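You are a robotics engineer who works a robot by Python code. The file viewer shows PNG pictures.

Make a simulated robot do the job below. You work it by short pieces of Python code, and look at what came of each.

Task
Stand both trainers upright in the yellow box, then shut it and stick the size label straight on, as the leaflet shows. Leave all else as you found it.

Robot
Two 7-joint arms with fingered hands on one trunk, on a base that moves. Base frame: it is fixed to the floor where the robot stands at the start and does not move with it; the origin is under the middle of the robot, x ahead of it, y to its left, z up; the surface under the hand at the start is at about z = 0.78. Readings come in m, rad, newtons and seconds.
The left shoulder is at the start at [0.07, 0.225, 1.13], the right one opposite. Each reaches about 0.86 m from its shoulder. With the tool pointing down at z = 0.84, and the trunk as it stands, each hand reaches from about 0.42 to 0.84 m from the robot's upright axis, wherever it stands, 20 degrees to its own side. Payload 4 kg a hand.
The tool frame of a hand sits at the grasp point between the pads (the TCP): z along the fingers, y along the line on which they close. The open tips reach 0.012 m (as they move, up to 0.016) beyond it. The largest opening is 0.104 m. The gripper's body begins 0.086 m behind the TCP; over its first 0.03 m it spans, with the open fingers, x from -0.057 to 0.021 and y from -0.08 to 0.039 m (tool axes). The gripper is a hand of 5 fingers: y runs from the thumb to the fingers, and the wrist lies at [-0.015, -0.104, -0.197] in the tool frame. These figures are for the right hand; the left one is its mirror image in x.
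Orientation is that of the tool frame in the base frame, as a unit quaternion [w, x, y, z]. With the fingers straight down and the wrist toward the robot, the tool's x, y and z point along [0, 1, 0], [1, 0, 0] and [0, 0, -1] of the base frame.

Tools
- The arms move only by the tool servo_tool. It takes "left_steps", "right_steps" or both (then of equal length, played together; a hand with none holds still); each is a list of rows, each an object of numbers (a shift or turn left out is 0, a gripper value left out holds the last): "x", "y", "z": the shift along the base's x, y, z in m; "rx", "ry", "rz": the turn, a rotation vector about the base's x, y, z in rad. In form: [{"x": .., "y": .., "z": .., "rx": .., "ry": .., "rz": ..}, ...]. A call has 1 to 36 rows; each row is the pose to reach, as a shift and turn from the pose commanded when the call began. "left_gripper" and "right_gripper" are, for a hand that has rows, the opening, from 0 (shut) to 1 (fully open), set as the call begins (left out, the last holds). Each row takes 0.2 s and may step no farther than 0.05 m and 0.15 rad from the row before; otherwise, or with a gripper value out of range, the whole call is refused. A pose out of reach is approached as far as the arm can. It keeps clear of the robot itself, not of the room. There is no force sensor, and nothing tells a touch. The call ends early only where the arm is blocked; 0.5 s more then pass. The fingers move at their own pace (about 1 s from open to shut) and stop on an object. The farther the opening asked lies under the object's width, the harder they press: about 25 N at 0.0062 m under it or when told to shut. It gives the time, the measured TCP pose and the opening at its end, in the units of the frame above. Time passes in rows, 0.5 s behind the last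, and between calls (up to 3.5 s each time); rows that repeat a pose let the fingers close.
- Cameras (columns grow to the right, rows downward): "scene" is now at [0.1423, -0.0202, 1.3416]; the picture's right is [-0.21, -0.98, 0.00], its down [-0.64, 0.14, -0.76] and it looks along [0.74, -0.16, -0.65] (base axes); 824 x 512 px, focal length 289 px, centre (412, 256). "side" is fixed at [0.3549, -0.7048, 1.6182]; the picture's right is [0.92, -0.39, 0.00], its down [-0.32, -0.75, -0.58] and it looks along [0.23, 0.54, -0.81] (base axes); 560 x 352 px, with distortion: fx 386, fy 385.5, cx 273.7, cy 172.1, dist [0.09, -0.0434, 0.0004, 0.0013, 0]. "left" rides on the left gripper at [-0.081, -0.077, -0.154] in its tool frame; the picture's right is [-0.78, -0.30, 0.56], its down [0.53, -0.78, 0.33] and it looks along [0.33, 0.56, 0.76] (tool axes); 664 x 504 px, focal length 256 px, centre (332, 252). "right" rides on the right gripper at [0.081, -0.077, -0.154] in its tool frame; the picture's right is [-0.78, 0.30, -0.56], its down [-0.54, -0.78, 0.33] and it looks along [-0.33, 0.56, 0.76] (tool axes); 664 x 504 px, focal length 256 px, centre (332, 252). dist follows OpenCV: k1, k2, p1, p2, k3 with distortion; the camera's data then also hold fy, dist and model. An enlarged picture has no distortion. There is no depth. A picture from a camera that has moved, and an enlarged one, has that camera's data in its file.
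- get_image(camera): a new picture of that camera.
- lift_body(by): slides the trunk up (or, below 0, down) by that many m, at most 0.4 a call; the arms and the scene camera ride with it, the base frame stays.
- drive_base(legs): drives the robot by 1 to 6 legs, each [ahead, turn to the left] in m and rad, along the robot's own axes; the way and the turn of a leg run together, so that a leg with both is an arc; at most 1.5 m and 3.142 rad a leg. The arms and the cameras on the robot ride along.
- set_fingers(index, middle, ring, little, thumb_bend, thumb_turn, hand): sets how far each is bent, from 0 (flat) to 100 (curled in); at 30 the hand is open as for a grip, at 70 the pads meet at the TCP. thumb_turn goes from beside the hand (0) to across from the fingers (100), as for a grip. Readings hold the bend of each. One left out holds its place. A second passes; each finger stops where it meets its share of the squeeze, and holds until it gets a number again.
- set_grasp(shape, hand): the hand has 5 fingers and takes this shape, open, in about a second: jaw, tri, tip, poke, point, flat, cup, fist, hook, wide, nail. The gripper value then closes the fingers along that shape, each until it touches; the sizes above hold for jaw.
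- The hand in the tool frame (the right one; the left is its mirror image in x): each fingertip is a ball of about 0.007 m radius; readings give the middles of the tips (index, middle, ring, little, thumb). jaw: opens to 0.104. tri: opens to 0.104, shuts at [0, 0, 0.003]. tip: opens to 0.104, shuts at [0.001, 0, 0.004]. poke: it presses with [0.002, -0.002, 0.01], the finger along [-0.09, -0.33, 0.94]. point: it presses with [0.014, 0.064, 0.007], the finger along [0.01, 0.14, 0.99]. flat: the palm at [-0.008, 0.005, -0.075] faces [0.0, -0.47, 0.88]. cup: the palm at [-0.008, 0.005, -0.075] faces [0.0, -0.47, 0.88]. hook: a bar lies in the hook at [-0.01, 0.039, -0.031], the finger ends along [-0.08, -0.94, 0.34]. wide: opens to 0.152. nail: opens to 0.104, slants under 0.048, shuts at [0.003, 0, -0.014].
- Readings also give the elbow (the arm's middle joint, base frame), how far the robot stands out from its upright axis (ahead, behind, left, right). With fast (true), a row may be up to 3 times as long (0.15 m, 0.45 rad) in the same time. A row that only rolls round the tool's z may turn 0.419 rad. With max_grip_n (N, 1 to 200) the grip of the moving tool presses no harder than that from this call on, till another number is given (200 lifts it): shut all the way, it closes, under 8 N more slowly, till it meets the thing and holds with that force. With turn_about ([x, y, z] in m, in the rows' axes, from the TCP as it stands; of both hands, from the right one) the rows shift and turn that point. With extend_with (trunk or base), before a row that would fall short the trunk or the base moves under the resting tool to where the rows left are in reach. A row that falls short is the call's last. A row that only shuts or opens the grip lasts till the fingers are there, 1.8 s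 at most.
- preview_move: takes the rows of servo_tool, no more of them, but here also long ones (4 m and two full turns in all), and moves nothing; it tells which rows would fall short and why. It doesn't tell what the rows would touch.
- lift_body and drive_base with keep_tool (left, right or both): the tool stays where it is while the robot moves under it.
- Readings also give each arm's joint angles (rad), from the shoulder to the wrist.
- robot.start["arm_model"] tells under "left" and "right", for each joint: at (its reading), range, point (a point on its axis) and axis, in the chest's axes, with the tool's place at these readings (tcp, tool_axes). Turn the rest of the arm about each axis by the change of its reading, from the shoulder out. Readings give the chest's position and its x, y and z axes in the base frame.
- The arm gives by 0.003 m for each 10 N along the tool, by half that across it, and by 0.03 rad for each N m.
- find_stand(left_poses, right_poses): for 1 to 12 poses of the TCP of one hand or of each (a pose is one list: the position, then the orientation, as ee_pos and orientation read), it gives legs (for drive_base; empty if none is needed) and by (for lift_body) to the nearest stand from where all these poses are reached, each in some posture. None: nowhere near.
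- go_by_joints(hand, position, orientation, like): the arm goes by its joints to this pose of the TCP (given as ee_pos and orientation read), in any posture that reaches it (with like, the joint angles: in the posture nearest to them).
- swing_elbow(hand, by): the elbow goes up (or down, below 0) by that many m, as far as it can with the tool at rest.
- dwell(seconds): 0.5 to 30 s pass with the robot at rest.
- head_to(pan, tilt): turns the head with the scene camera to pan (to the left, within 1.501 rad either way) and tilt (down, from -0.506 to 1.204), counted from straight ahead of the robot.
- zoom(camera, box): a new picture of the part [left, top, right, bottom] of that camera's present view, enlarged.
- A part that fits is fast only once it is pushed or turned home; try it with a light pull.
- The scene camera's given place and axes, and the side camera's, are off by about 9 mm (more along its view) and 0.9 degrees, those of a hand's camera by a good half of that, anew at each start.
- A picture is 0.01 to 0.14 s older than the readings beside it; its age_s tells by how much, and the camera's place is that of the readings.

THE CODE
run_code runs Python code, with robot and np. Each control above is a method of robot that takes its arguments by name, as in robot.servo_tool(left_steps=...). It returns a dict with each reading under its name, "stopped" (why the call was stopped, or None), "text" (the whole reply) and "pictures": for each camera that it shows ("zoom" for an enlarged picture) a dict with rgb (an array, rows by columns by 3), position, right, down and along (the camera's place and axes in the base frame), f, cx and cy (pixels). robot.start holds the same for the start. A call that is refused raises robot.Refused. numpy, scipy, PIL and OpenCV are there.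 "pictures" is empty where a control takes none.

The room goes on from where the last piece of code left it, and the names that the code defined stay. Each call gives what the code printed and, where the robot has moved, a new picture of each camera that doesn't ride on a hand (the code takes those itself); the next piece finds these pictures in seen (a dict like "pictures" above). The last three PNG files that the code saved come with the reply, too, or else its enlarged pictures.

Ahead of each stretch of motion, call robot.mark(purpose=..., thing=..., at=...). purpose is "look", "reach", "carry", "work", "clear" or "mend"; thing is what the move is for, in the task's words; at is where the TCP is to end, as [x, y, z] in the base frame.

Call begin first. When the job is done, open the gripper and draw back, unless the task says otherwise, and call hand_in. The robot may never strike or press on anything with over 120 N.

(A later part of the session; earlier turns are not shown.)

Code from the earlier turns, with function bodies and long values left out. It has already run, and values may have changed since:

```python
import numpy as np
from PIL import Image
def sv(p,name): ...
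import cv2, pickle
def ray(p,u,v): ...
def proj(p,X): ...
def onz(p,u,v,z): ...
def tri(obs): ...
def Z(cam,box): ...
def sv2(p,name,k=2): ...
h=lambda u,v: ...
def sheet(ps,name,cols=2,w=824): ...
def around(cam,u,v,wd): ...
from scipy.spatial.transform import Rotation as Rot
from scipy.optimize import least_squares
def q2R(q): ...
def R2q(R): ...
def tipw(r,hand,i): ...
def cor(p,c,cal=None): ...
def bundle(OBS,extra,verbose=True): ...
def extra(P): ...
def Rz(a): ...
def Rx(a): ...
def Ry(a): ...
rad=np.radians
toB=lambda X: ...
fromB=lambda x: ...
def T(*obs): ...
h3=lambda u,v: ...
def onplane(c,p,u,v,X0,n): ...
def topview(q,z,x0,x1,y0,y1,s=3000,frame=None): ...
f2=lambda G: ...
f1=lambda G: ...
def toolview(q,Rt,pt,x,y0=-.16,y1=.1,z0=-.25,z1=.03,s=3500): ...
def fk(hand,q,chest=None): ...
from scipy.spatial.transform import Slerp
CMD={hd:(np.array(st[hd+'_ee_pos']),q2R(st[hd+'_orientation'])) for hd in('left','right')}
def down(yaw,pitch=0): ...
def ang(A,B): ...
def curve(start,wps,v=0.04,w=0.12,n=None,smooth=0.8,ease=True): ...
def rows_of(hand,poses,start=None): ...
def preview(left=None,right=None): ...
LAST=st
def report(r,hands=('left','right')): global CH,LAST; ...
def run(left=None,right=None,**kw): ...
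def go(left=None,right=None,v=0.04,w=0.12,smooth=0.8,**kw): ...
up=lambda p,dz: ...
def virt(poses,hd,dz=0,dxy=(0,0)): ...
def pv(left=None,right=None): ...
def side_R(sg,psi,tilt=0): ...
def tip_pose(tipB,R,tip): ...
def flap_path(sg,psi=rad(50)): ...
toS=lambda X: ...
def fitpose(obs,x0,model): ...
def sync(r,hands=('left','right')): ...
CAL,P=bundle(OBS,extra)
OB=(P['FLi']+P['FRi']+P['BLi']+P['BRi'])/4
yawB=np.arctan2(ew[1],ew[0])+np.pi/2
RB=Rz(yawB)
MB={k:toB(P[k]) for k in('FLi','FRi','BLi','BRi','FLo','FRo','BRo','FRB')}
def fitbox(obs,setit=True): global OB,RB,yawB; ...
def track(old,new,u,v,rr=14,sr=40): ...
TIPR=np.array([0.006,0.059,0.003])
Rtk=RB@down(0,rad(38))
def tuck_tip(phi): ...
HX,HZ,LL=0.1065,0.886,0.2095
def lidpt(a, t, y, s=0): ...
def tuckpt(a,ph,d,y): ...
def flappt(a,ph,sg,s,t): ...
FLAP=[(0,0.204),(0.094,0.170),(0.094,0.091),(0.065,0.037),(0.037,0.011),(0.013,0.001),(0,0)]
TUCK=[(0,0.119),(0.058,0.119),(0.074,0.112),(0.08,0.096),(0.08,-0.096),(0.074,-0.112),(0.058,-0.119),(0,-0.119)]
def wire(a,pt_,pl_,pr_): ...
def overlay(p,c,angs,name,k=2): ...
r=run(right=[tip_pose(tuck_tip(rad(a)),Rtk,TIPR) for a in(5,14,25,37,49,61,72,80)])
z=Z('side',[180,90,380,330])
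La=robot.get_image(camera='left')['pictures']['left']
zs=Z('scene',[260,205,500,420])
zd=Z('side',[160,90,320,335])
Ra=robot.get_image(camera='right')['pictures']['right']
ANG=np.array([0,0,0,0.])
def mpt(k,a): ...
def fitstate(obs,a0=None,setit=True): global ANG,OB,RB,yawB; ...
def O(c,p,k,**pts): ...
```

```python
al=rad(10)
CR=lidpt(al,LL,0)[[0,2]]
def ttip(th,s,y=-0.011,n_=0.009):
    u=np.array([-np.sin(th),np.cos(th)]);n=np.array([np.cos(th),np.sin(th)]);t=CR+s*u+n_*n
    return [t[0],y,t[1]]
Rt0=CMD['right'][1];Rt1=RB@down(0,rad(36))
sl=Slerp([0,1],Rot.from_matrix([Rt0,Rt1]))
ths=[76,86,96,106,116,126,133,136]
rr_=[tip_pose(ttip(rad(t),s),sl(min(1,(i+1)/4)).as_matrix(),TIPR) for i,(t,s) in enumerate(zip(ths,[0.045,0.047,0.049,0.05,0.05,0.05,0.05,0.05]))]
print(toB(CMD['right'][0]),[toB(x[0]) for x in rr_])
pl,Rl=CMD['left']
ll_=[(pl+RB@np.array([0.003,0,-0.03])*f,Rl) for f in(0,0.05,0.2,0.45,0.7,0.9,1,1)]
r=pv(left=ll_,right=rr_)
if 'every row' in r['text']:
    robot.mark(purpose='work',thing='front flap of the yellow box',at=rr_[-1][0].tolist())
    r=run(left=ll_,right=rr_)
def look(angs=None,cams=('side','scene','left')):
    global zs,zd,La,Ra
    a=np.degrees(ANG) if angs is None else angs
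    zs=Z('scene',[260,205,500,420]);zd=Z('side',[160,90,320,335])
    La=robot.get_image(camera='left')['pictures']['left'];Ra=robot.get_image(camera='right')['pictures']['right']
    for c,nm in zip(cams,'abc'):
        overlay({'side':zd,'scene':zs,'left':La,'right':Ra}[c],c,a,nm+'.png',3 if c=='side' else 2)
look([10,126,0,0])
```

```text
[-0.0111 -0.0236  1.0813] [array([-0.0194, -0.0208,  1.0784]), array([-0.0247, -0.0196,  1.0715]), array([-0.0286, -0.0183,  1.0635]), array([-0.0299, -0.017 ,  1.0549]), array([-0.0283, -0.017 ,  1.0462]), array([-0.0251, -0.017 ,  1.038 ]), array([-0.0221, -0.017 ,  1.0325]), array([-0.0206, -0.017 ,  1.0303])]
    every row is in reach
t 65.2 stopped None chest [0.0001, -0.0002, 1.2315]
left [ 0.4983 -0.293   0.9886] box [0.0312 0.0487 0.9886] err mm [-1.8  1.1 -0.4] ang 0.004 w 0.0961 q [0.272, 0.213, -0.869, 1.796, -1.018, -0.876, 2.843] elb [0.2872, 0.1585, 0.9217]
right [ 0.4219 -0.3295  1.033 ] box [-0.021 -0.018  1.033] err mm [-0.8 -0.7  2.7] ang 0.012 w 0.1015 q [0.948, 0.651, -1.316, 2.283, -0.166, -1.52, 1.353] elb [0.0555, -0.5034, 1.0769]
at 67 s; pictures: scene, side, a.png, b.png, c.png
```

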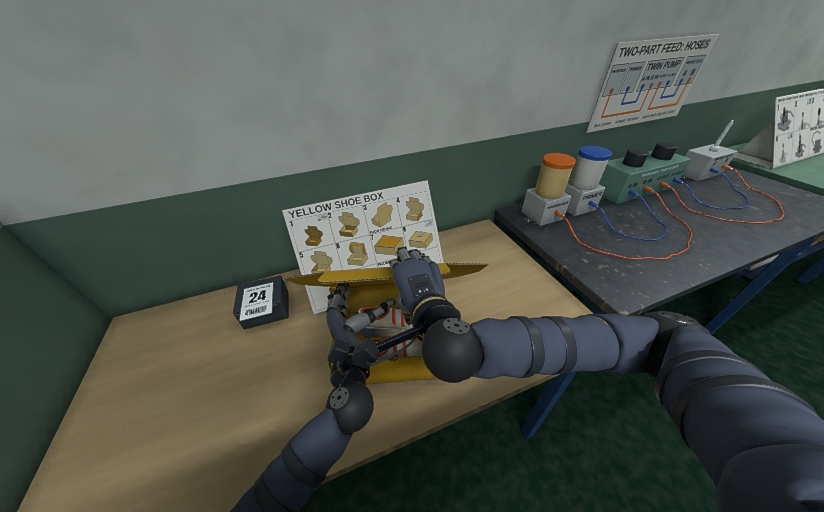

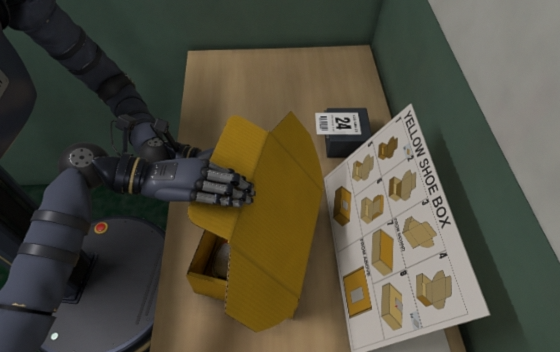

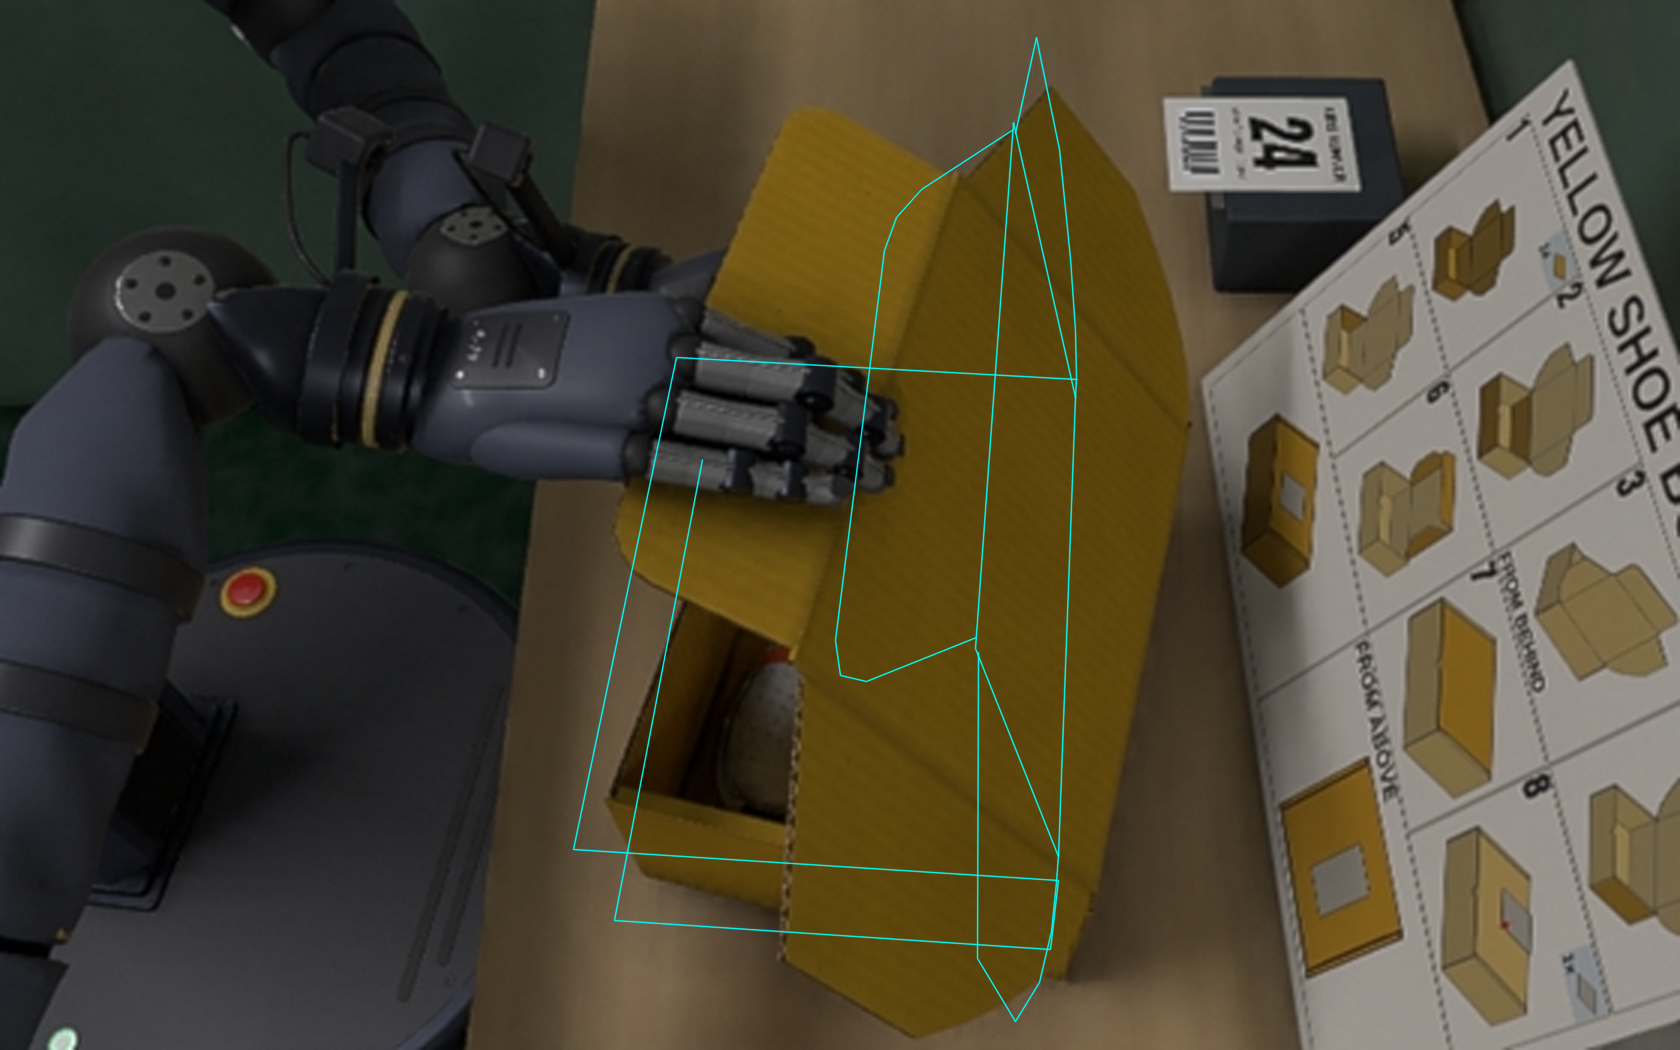

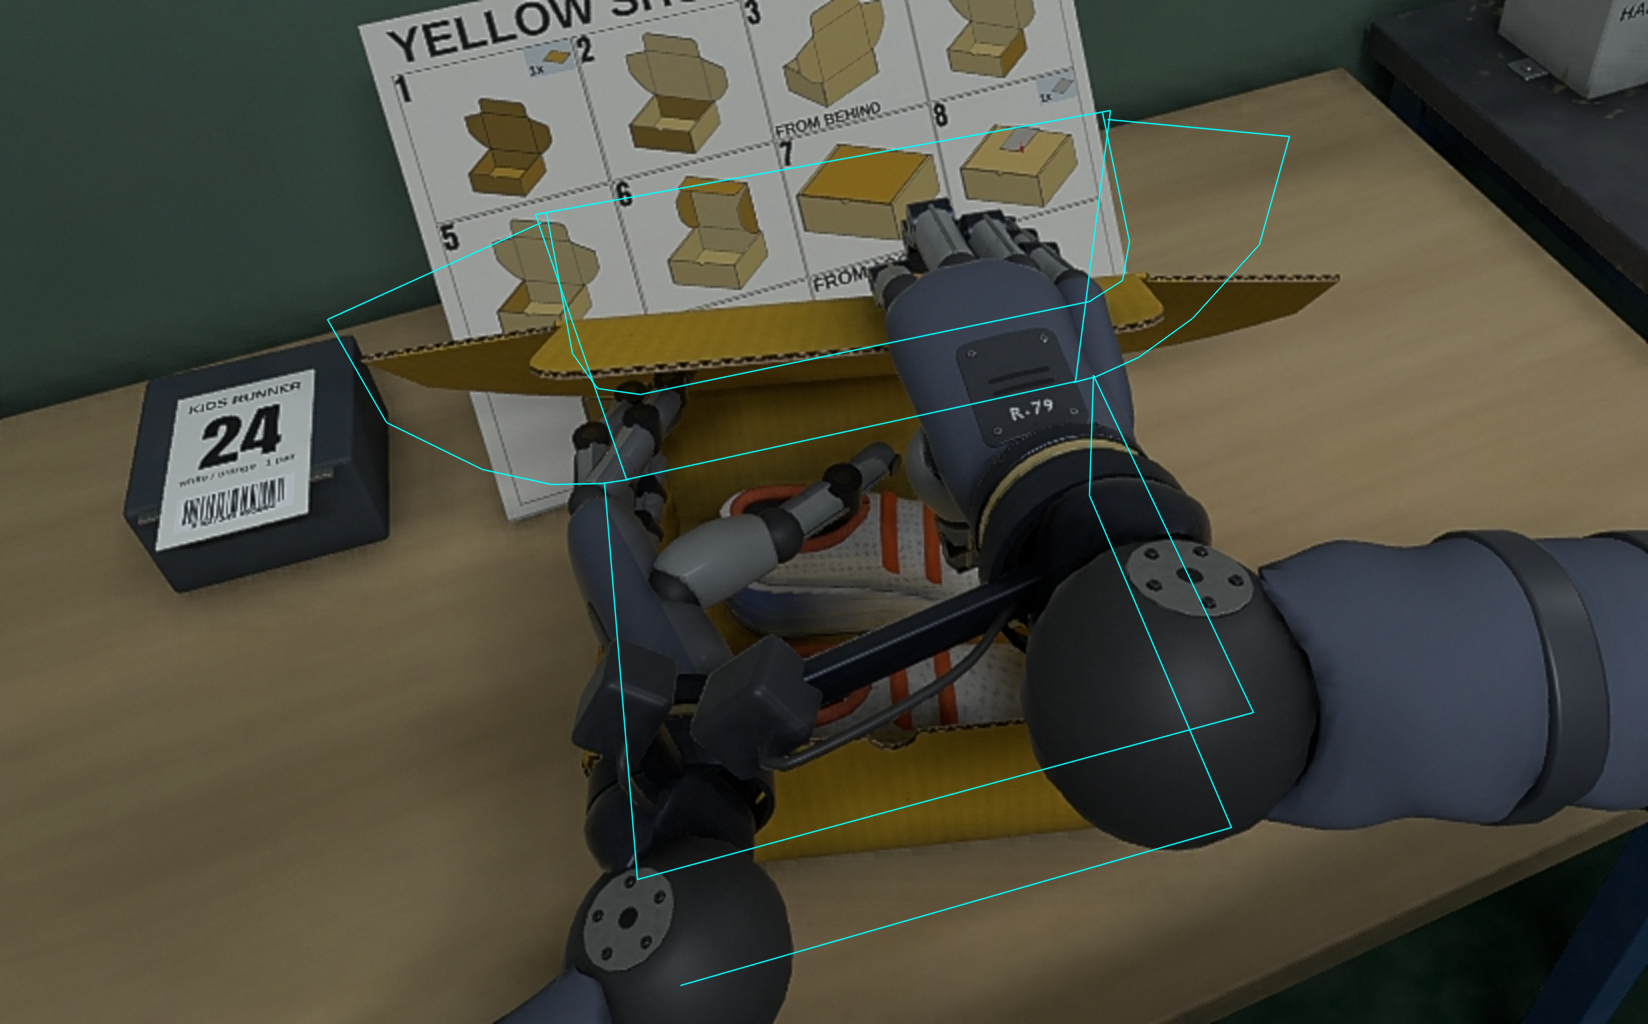

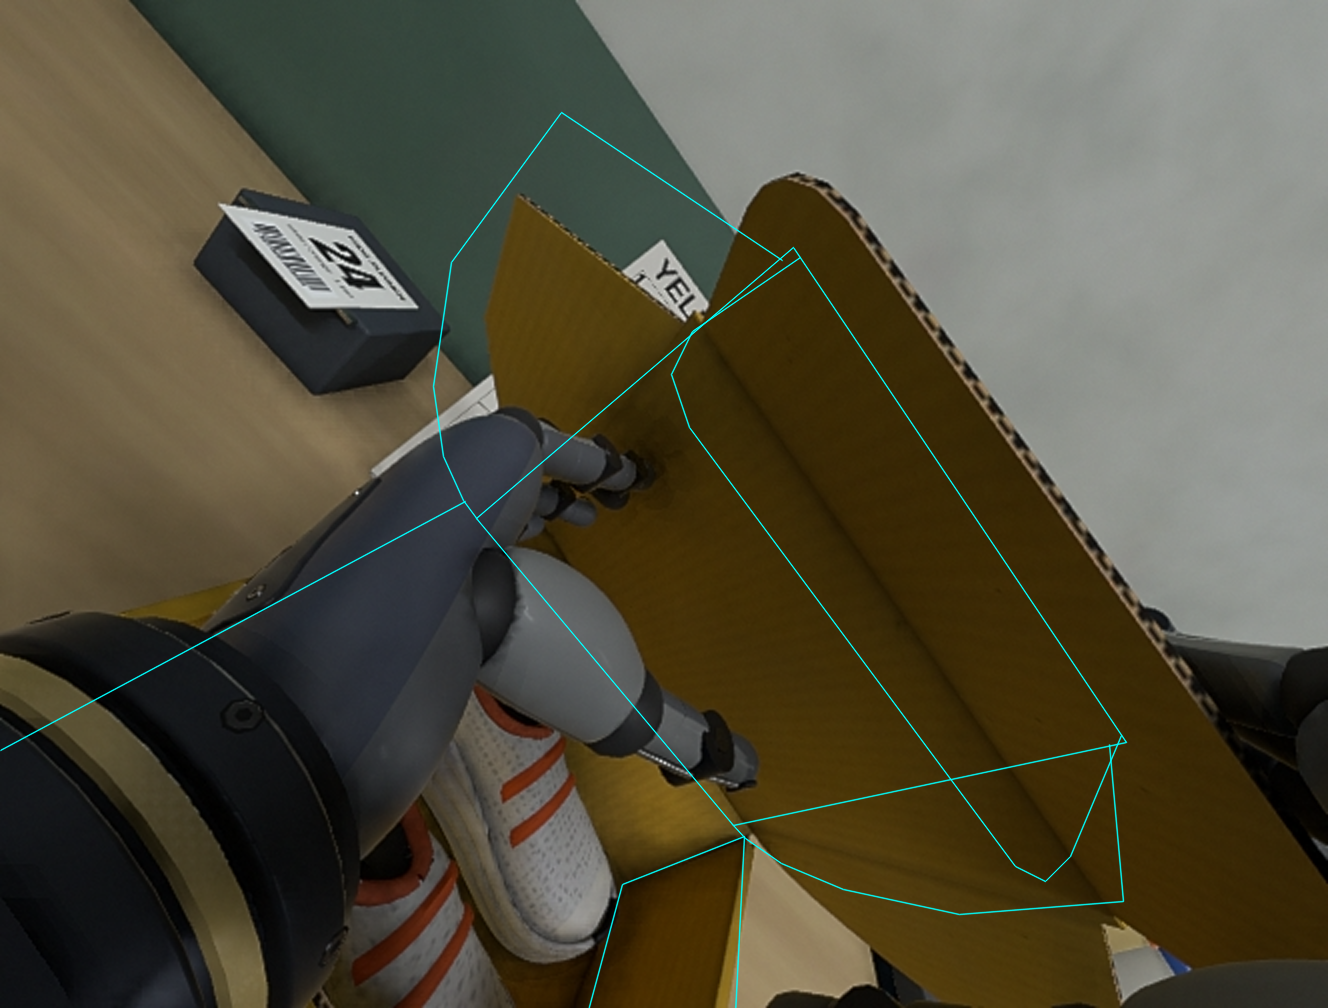

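```python
fitstate(O('scene',zs,2,fLt=(362,358),fLl=(427,386),fRt=(1339,278),fRl=(1297,311),tuck=(700,362),lidL=(558,325),lidR=(1147,275))
 +O('side',zd,3,FRo=(607,799),FRB=(645,876),fLt=(1049,88),fLl=(1134,188),fRt=(783,960),fRl=(918,1038),lidR=(793,657),lidL=(957,175),tuck=(745,215))
 +O('left',La,2,fLt=(518,196),fLl=(486,319),lidL=(699,313),lidR=(1117,927),tuck=(1003,425),BRi=(742,842)),[35,25,0,0])
for hd in('left','right'): print(hd,[toB(tipw(LAST,hd,i)) for i in range(5)])
print('leaflet',toB([0.7053,-0.2239,0.783]),'label',toB(P['lBR']))
look(cams=('side','right','left'))
```

```text
res [ 0.4 -0.5 -0.1  0.6 -0.6  1.2  0.3  0.8 -0.7  2.3  2.1 -0.5 -1.  -5.8 -0.4 -6.2  0.1  0.1 -0.9  1.3 -2.7  1.4  0.6  1.5 -0.4  2.8 -2.5 -0.8  0.8
 -0.6 -0.2  2.8 -0.7  2.5 -0.2  2.  -3.9  0.   1.1 -6.6  7.4]
shift [0.0396 0.0013 0.    ] OB [ 0.4848 -0.3392] yaw -37.26 lid,tuck,L,R [36.  25.7  1.8 -1.8]
left [array([0.014 , 0.0809, 0.9938]), array([0.0175, 0.0936, 0.978 ]), array([0.0149, 0.0947, 0.9603]), array([-0.0023,  0.1023,  0.9463]), array([-0.0486, -0.0047,  0.9896])]
right [array([-0.0133, -0.0153,  1.0599]), array([-0.0048, -0.0313,  1.0654]), array([-0.0037, -0.0485,  1.0678]), array([-0.0126, -0.0659,  1.0819]), array([-0.1019, -0.0388,  0.9962])]
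leaflet [0.1057 0.2253 0.783 ] label [0.0628 0.3111 0.8573]
at 70 s; pictures: a.png, b.png, c.png
```

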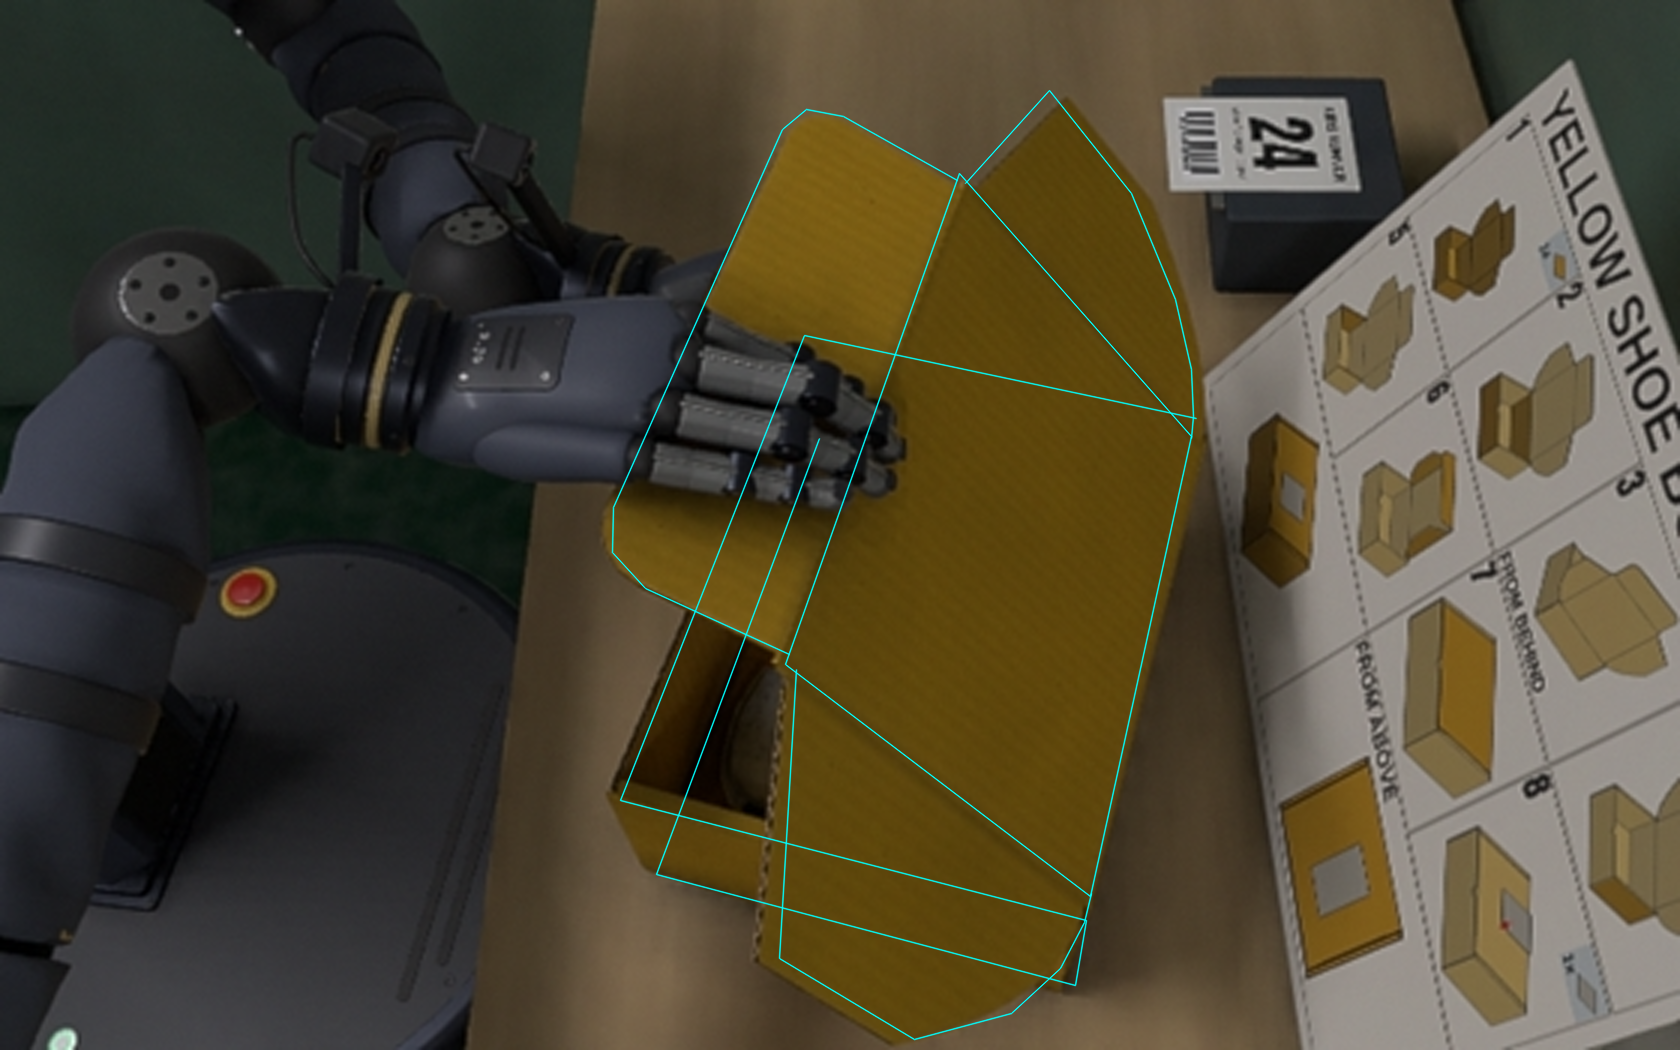

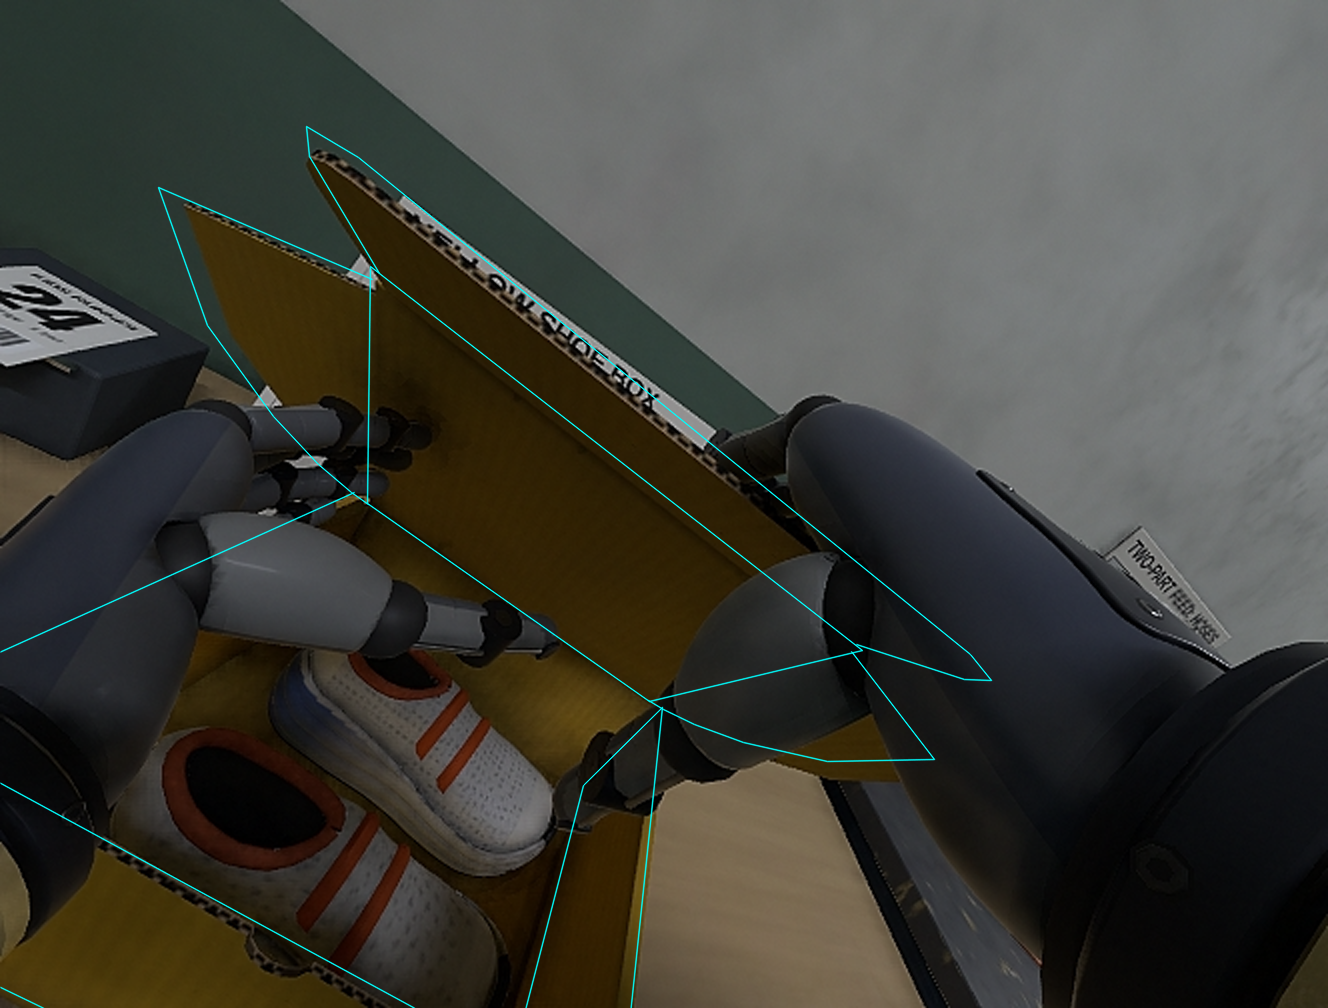

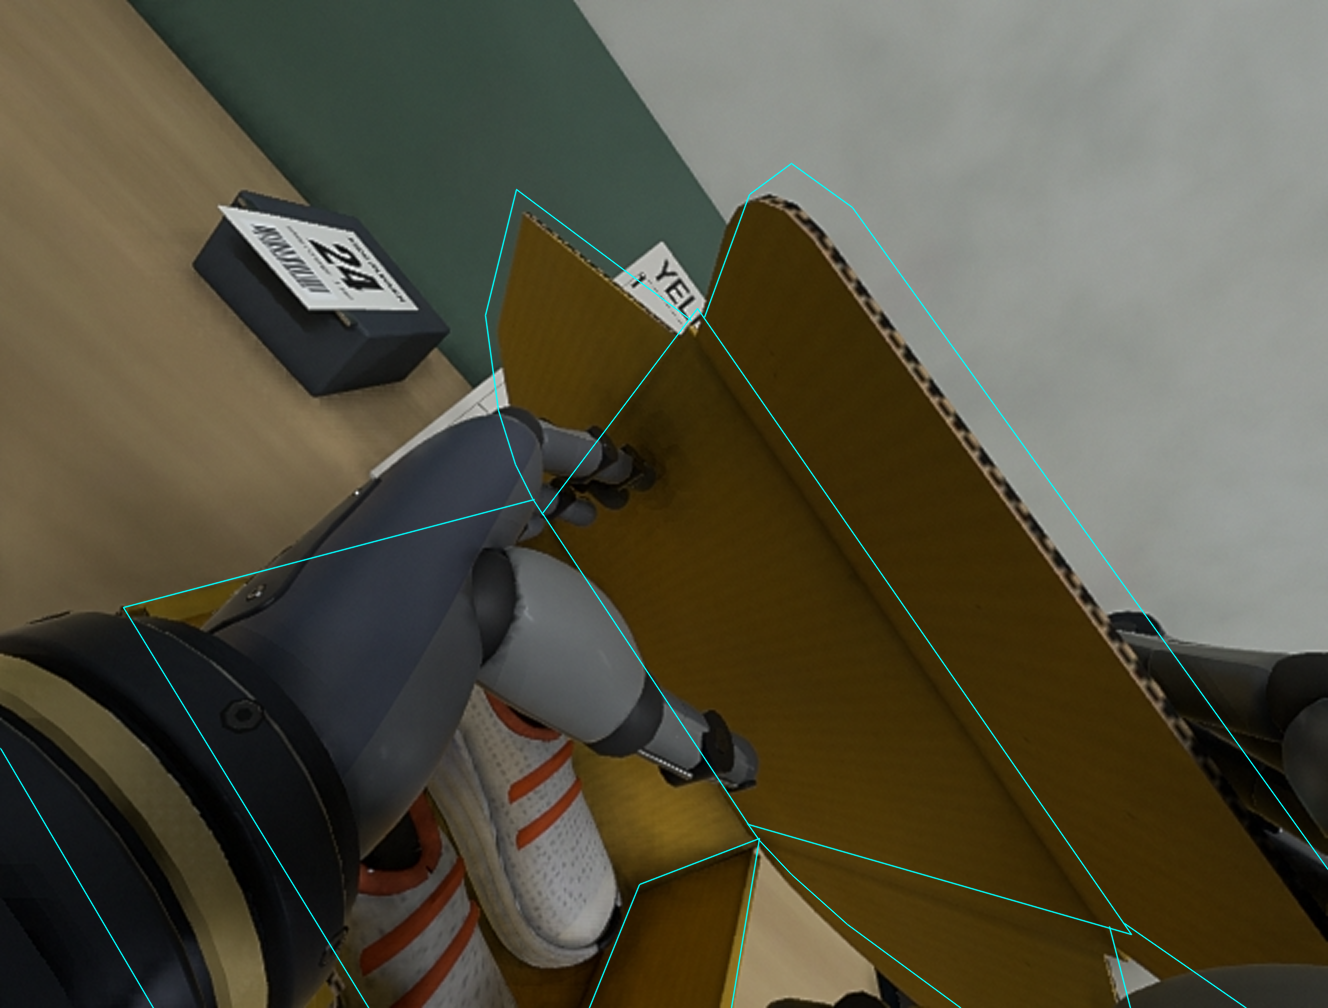

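```python
Rt2=RB@down(0,rad(36))
wr=[tip_pose([0.01,-0.02,1.10],CMD['right'][1],TIPR),tip_pose([0.04,-0.02,1.15],Rt2,TIPR),tip_pose([0.055,-0.02,1.20],Rt2,TIPR)]
robot.mark(purpose='mend',thing='yellow box lid',at=wr[-1][0].tolist())
r=go(right=wr,v=0.025)
look([12,22,0,0],cams=('side','scene','left'))
```

```text
t 72.2 stopped None chest [0.0021, -0.0006, 1.2304]
right [ 0.4732 -0.3647  1.1675] box [ 0.0062 -0.0273  1.1675] err mm [-0.2 -1.5 -0.2] ang 0.005 w 0.1028 q [1.246, 0.457, -1.101, 2.087, 0.129, -1.78, 1.192] elb [0.1398, -0.486, 1.1446]
at 74 s; pictures: scene, side, a.png, b.png, c.png
```

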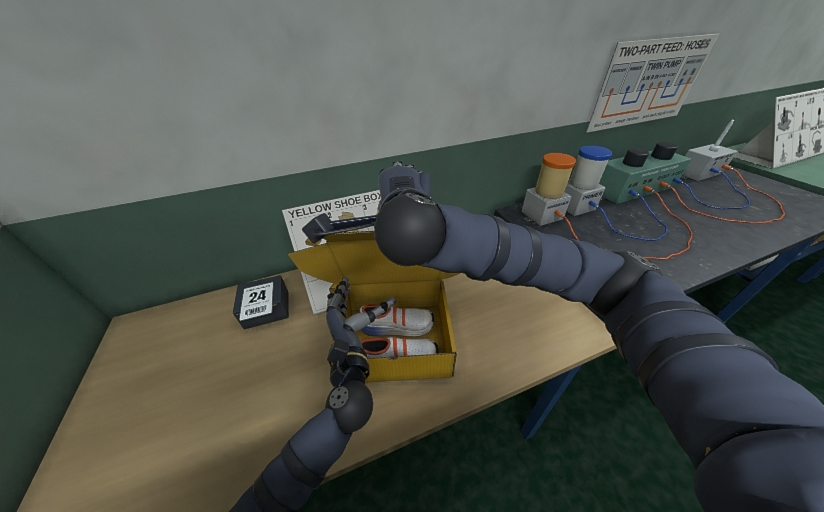

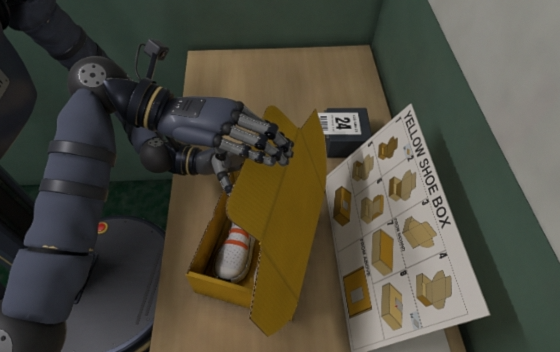

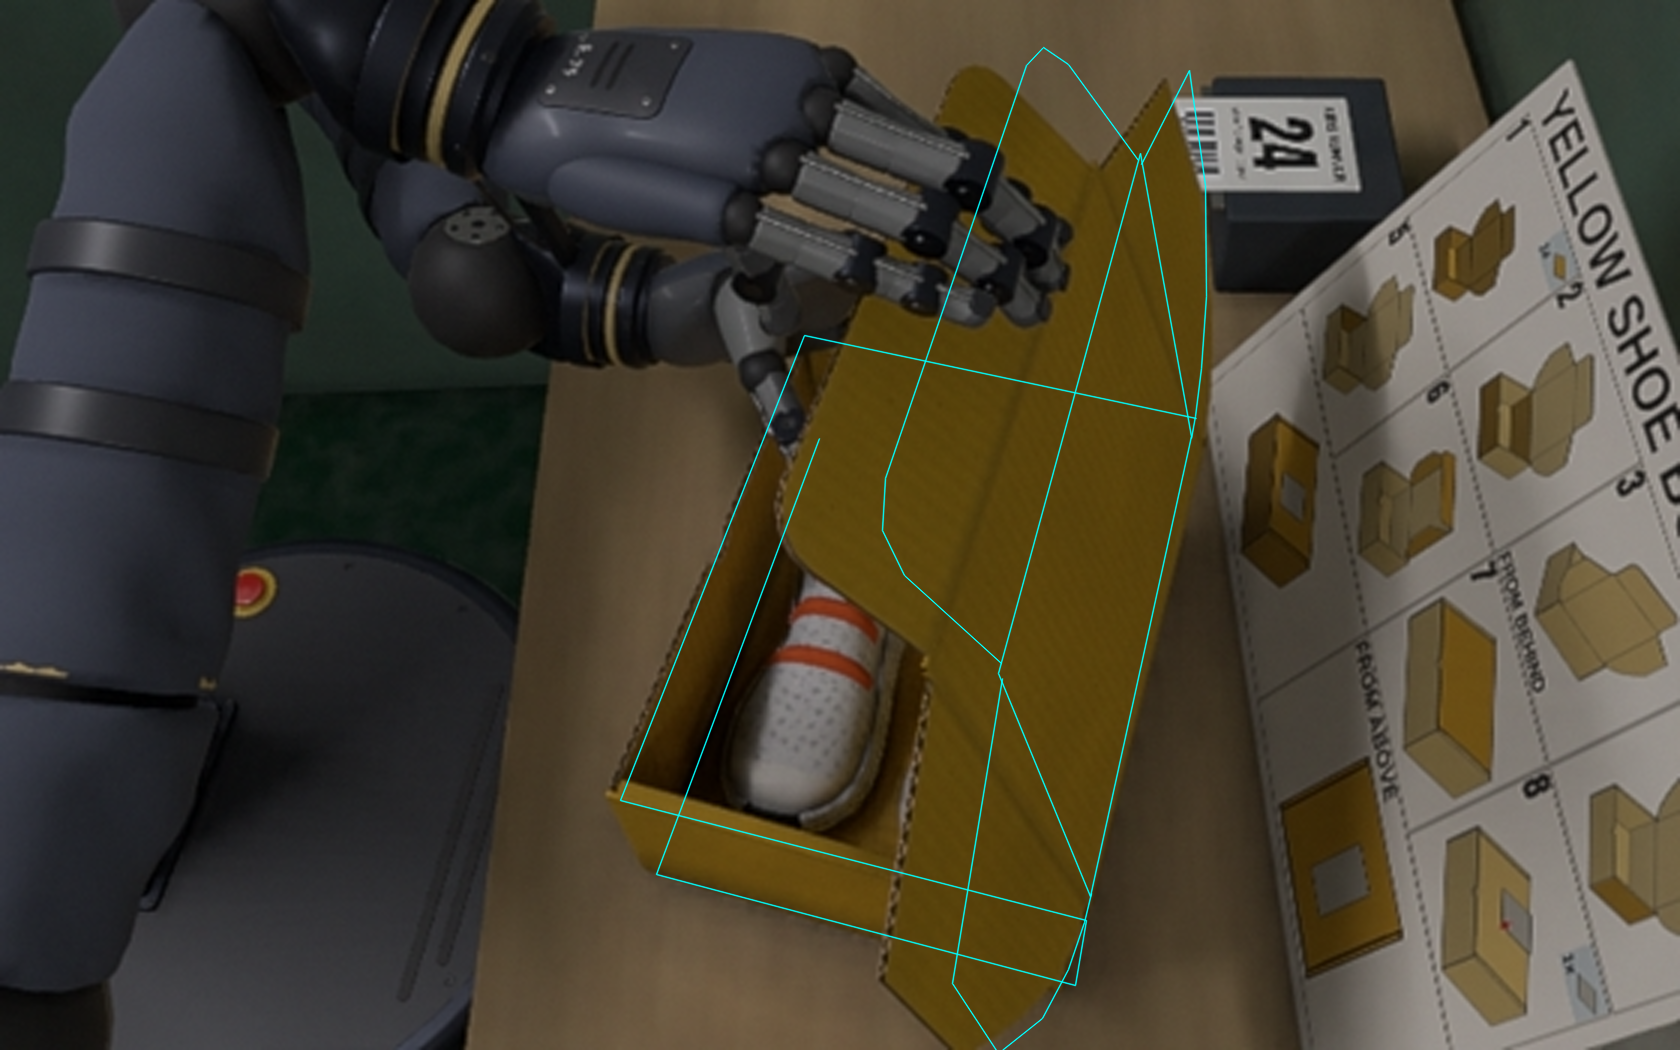

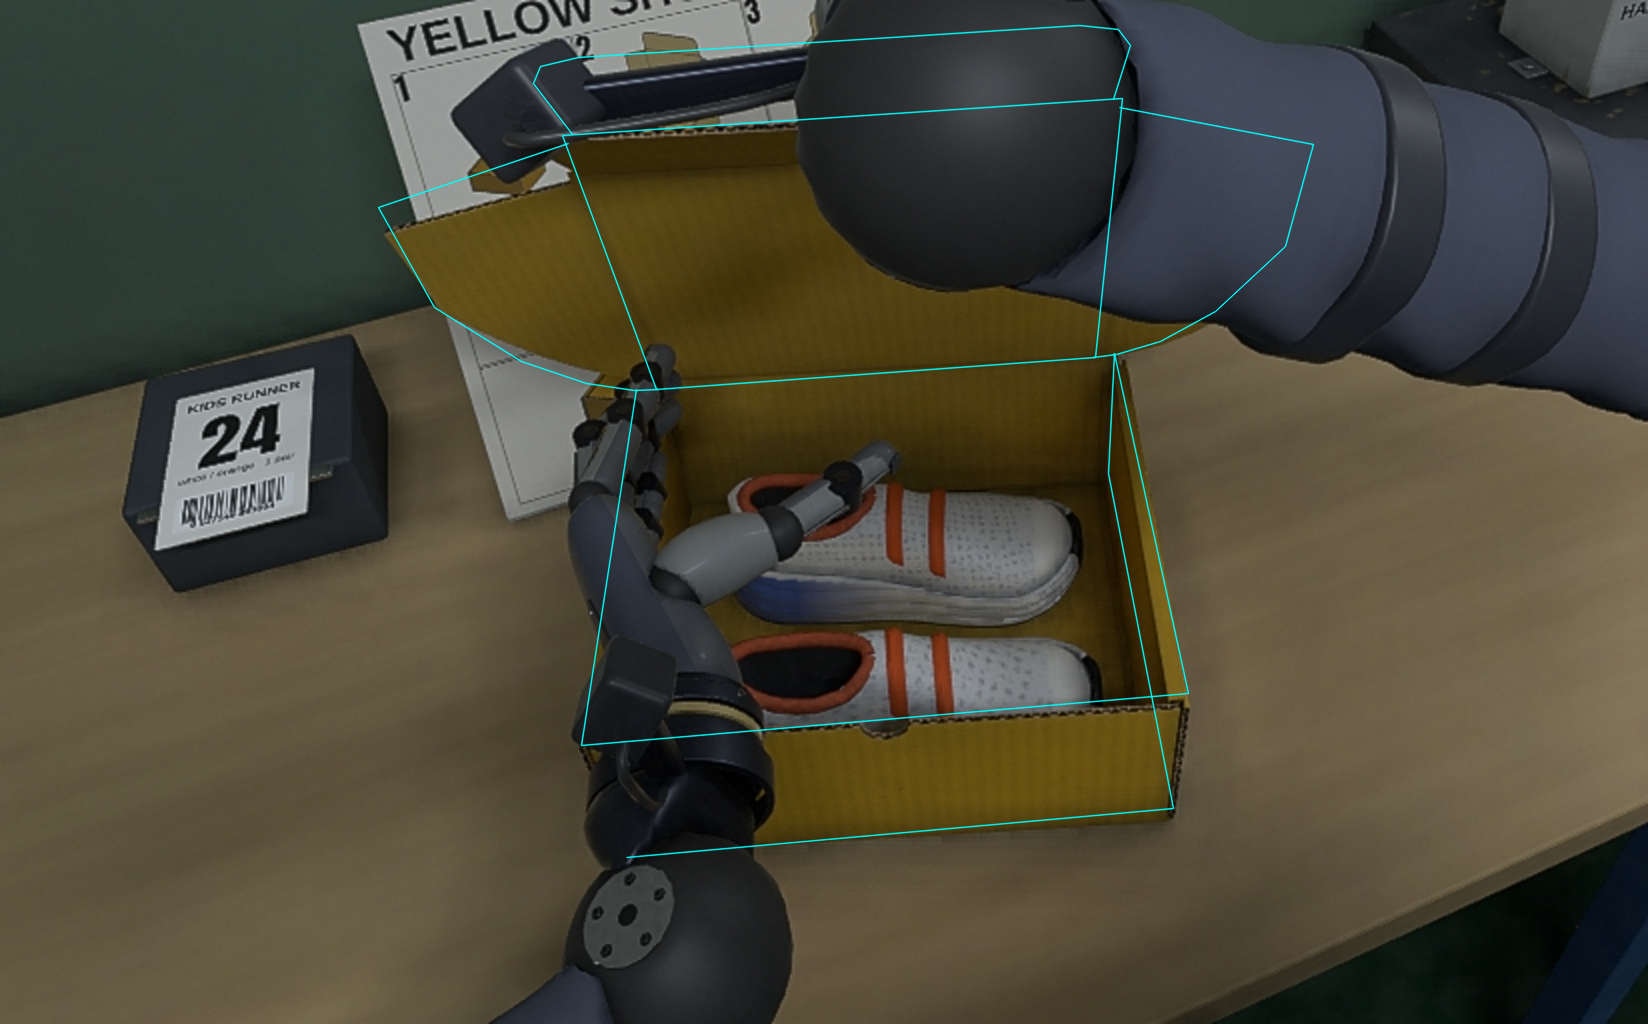

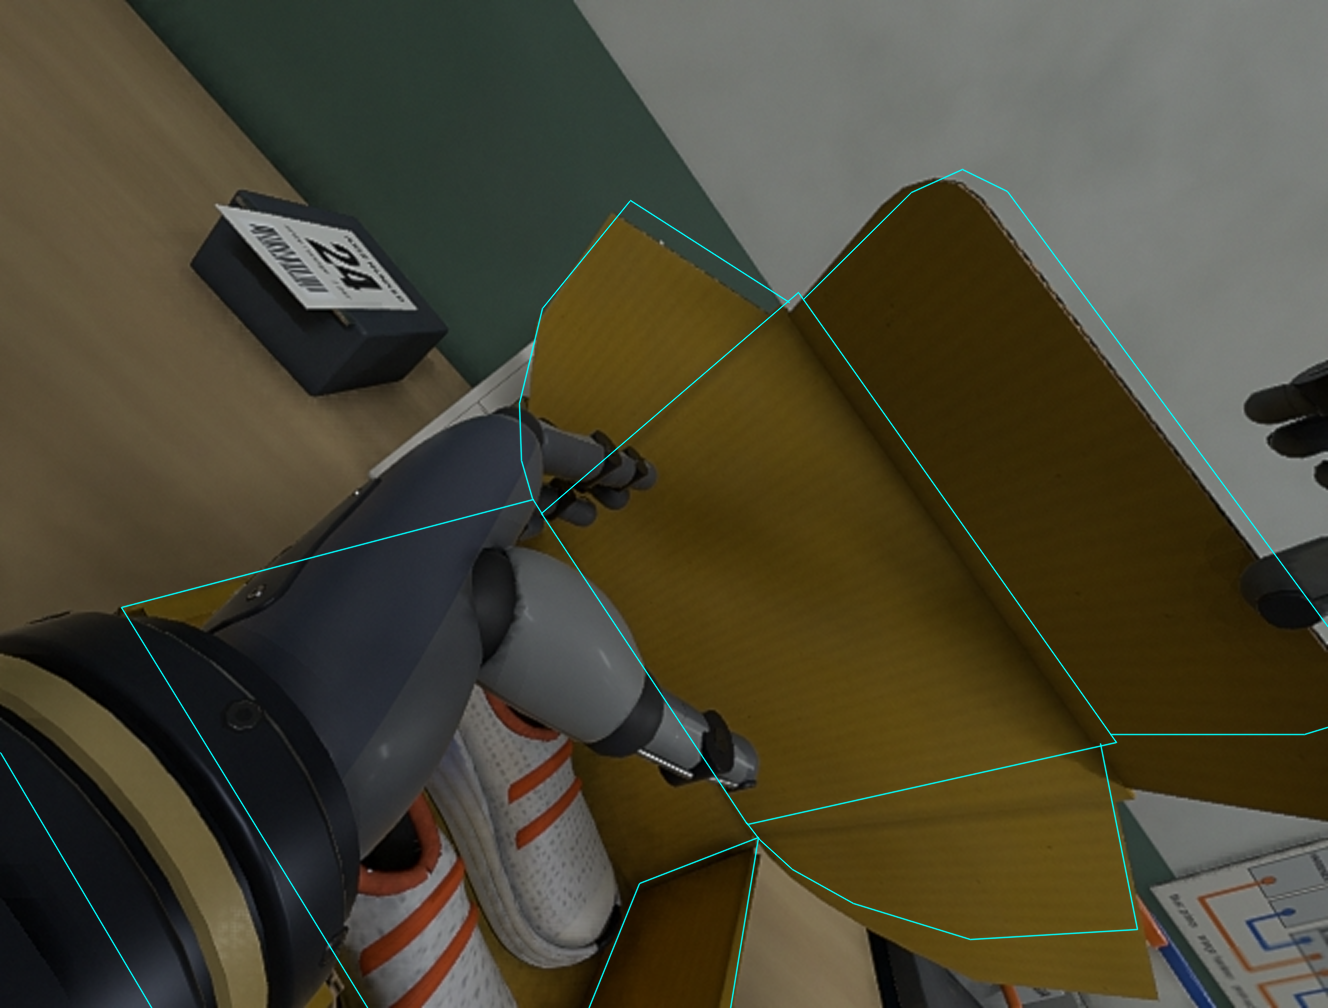

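```python
fitstate(O('scene',zs,2,FRo=(1189,708),FRB=(1174,817),fLt=(385,235),fLl=(437,313),tuck=(700,133),BRo=(1124,361))
 +O('side',zd,3,FRo=(606,794),FRB=(643,868),fLt=(1166,80),fRt=(881,980),lidR=(925,666),lidL=(1097,163),tuck=(822,390))
 +O('left',La,2,fLt=(611,216),fLl=(535,322),lidL=(790,309),lidR=(1133,797),fRt=(1155,999),tuck=(1100,345),BRi=(754,846)),[17,25,0,0])
for hd in('left','right'): print(hd,[toB(tipw(LAST,hd,i)) for i in range(5)])
print('leaflet',toB([0.7053,-0.2239,0.783]),'label',toB(P['lBR']))
```

```text
res [ 0.7  1.1  0.8 -0.8  0.1  0.9 -3.4 -2.6  0.1 -1.1  0.9 -1.1  0.4 -2.  -0.8  3.   0.2  1.4 -0.3  0.8 -2.3 -0.6  0.9 -1.5 -3.3  5.  -1.9  2.8 -0.6
  4.1 -2.8  2.2 -3.4  3.7  1.1 -0.3  0.2]
shift [-0.0014 -0.0026  0.    ] OB [ 0.4821 -0.3404] yaw -39.33 lid,tuck,L,R [17.6 28.7  2.1 -0.5]
left [array([0.0169, 0.0942, 0.994 ]), array([0.0167, 0.096 , 0.9775]), array([0.0139, 0.097 , 0.9598]), array([-0.0035,  0.104 ,  0.9458]), array([-0.0465, -0.0046,  0.9878])]
right [array([ 0.0566, -0.0166,  1.1968]), array([ 0.0593, -0.0332,  1.1994]), array([ 0.0576, -0.0503,  1.202 ]), array([ 0.0462, -0.0659,  1.2164]), array([-0.0386, -0.0259,  1.1312])]
leaflet [0.0988 0.2316 0.783 ] label [0.0528 0.3158 0.8573]
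at 74 s; pictures: none, as the robot has not moved
```

```python
Rw=RB@down(rad(-90),rad(4)); pw=fromB([-0.062,0.130,0.873])
def tuck_pose(al,ph,s=0.052,y=-0.025,lag=0):
    return (fromB(tuckpt(al,ph,s,y)),RB@down(0,al+ph-lag))
pl,Rl=CMD['left']
sl=Slerp([0,1],Rot.from_matrix([Rl,Rw]));print(np.degrees(ang(Rl,Rw)))
wl=[(fromB([-0.05,0.11,0.985]),sl(0.3).as_matrix()),(fromB([-0.065,0.135,0.96]),sl(0.8).as_matrix()),(up(pw,0.05),Rw),(pw,Rw)]
wr=[tuck_pose(ANG[0],ANG[1])]
r=pv(left=wl,right=[CMD['right']]*3+wr+[tuck_pose(rad(a),rad(b)) for a,b in((10,50),(-5,75),(-23,101))])
```

```text
155.38909368882182
    every row is in reach
at 76 s; pictures: scene, side
```

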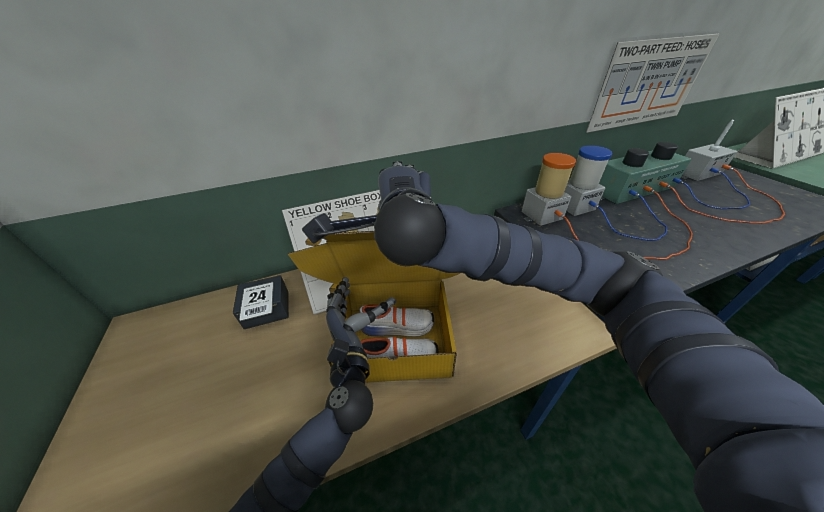

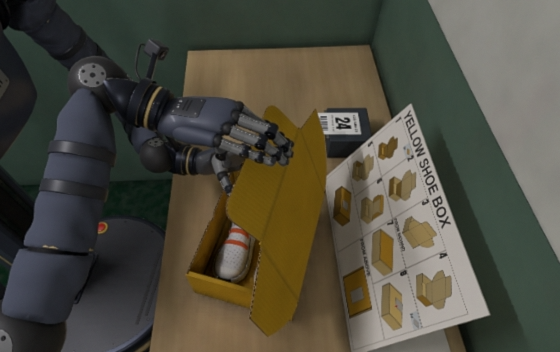

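```python
def hand_spheres(hand,w=0.104):
    f=np.clip(w/0.104,0,1.5);L=lambda a,b:np.array(a)*f+np.array(b)*(1-f)
    ch={'index':([(0.010,.030,-.078),L((.008,.047,-.032),(.008,.022,-.030)),L((.007,.054,-.010),(.007,.014,-.008)),L((.006,.059,.003),(.006,.007,.004))],.008),
    'middle':([(-.009,.034,-.083),L((-.01,.062,-.048),(-.01,.040,-.038)),L((-.011,.064,-.018),(-.011,.024,-.012)),L((-.011,.059,.004),(-.011,.007,.004))],.008),
    'ring':([(-.028,.031,-.081),L((-.028,.060,-.048),(-.028,.038,-.039)),L((-.028,.063,-.02),(-.028,.023,-.014)),L((-.028,.06,0),(-.027,.008,0))],.008),
    'little':([(-.046,.026,-.08),L((-.045,.045,-.048),(-.045,.02,-.043)),L((-.043,.057,-.019),(-.042,.01,-.012))],.0075),
    'thumb':([L((.002,-.044,-.056),(.002,-.026,-.053)),L((0,-.054,-.021),(0,-.02,-.018)),L((0,-.059,.002),(0,-.008,.003))],.009),
    'thenar':([(.004,-.03,-.09),L((.003,-.034,-.068),(.003,-.02,-.066))],.018),
    'palm1':([(.008,.022,-.086),(.002,-.045,-.118)],.014),'palm2':([(-.018,.024,-.088),(-.015,-.045,-.118)],.014),'palm3':([(-.044,.018,-.086),(-.034,-.045,-.118)],.014),
    'wrist':([(-.015,-.058,-.135),(-.015,-.104,-.197)],.040),'cam':([(.03,-.075,-.157),(.085,-.083,-.163)],.022)}
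    out=[]
    for n,(ps,rr) in ch.items():
        for a,b in zip(ps,ps[1:]):
            for t in np.linspace(0,1,4):
                p=np.array(a)*(1-t)+np.array(b)*t
                if hand=='left':p=p*[-1,1,1]
                out.append((n,p,rr))
    return out
from scipy.spatial import cKDTree
def box_cloud(a):
    al,pt_,pl_,pr_=a;G={}
    ys=np.arange(-.123,.124,.003)
    G['lid']=[lidpt(al,t,y,-.0015) for t in np.arange(0,LL,.003) for y in ys]
    G['tuck']=[tuckpt(al,pt_,d,y) for d in np.arange(0,.081,.002) for y in ys if abs(y)<=np.interp(d,[0,.058,.074,.08],[.119,.119,.112,.096])]
    for nm,sg,ph in(('flapL',1,pl_),('flapR',-1,pr_)):
        G[nm]=[flappt(al,ph,sg,s,t) for s in np.arange(0,.0941,.002) for t in np.arange(np.interp(s,[0,.013,.037,.065,.094],[0,.001,.011,.037,.091]),.204-.362*s,.003)]
    zs_=np.arange(.784,.888,.003)
    G['front']=[[-.1055,y,z_] for y in ys for z_ in zs_];G['back']=[[.107,y,z_] for y in ys for z_ in zs_]
    G['wallL']=[[x,y,z_] for x in np.arange(-.107,.108,.003) for y in(.127,.133) for z_ in zs_];G['wallR']=[[x,-y,z_] for x,y,z_ in G['wallL']]
    return {k:cKDTree(np.array(v)) for k,v in G.items()}
def clear(hand,poses,a,w=0.104,thr=0.01,cloud=None):
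    Cl=cloud or box_cloud(a);S=hand_spheres(hand,w);Pp=np.array([s[1] for s in S]);rr=np.array([s[2] for s in S])
    for i,(p,R) in enumerate(poses):
        X=toB(Pp@R.T+p);o=[]
        for k,t in Cl.items():
            d=t.query(X)[0]-rr-.0015;j=d.argmin()
            if d[j]<thr:o.append('%s-%s %.0f'%(k,S[j][0],d[j]*1000))
        if o: print(i,toB(p).round(3),o)
cl=curve(CMD['left'],wl,0.03,0.13);print(len(cl))
clear('left',cl,ANG,0.04);print('right');clear('right',curve(CMD['right'],wr,.02),ANG,0.06)
```

```text
25
right
0 [ 0.008 -0.023  1.163] ['tuck-thumb -4']
1 [ 0.007 -0.024  1.145] ['tuck-thumb 10']
at 76 s; pictures: none, as the robot has not moved
```

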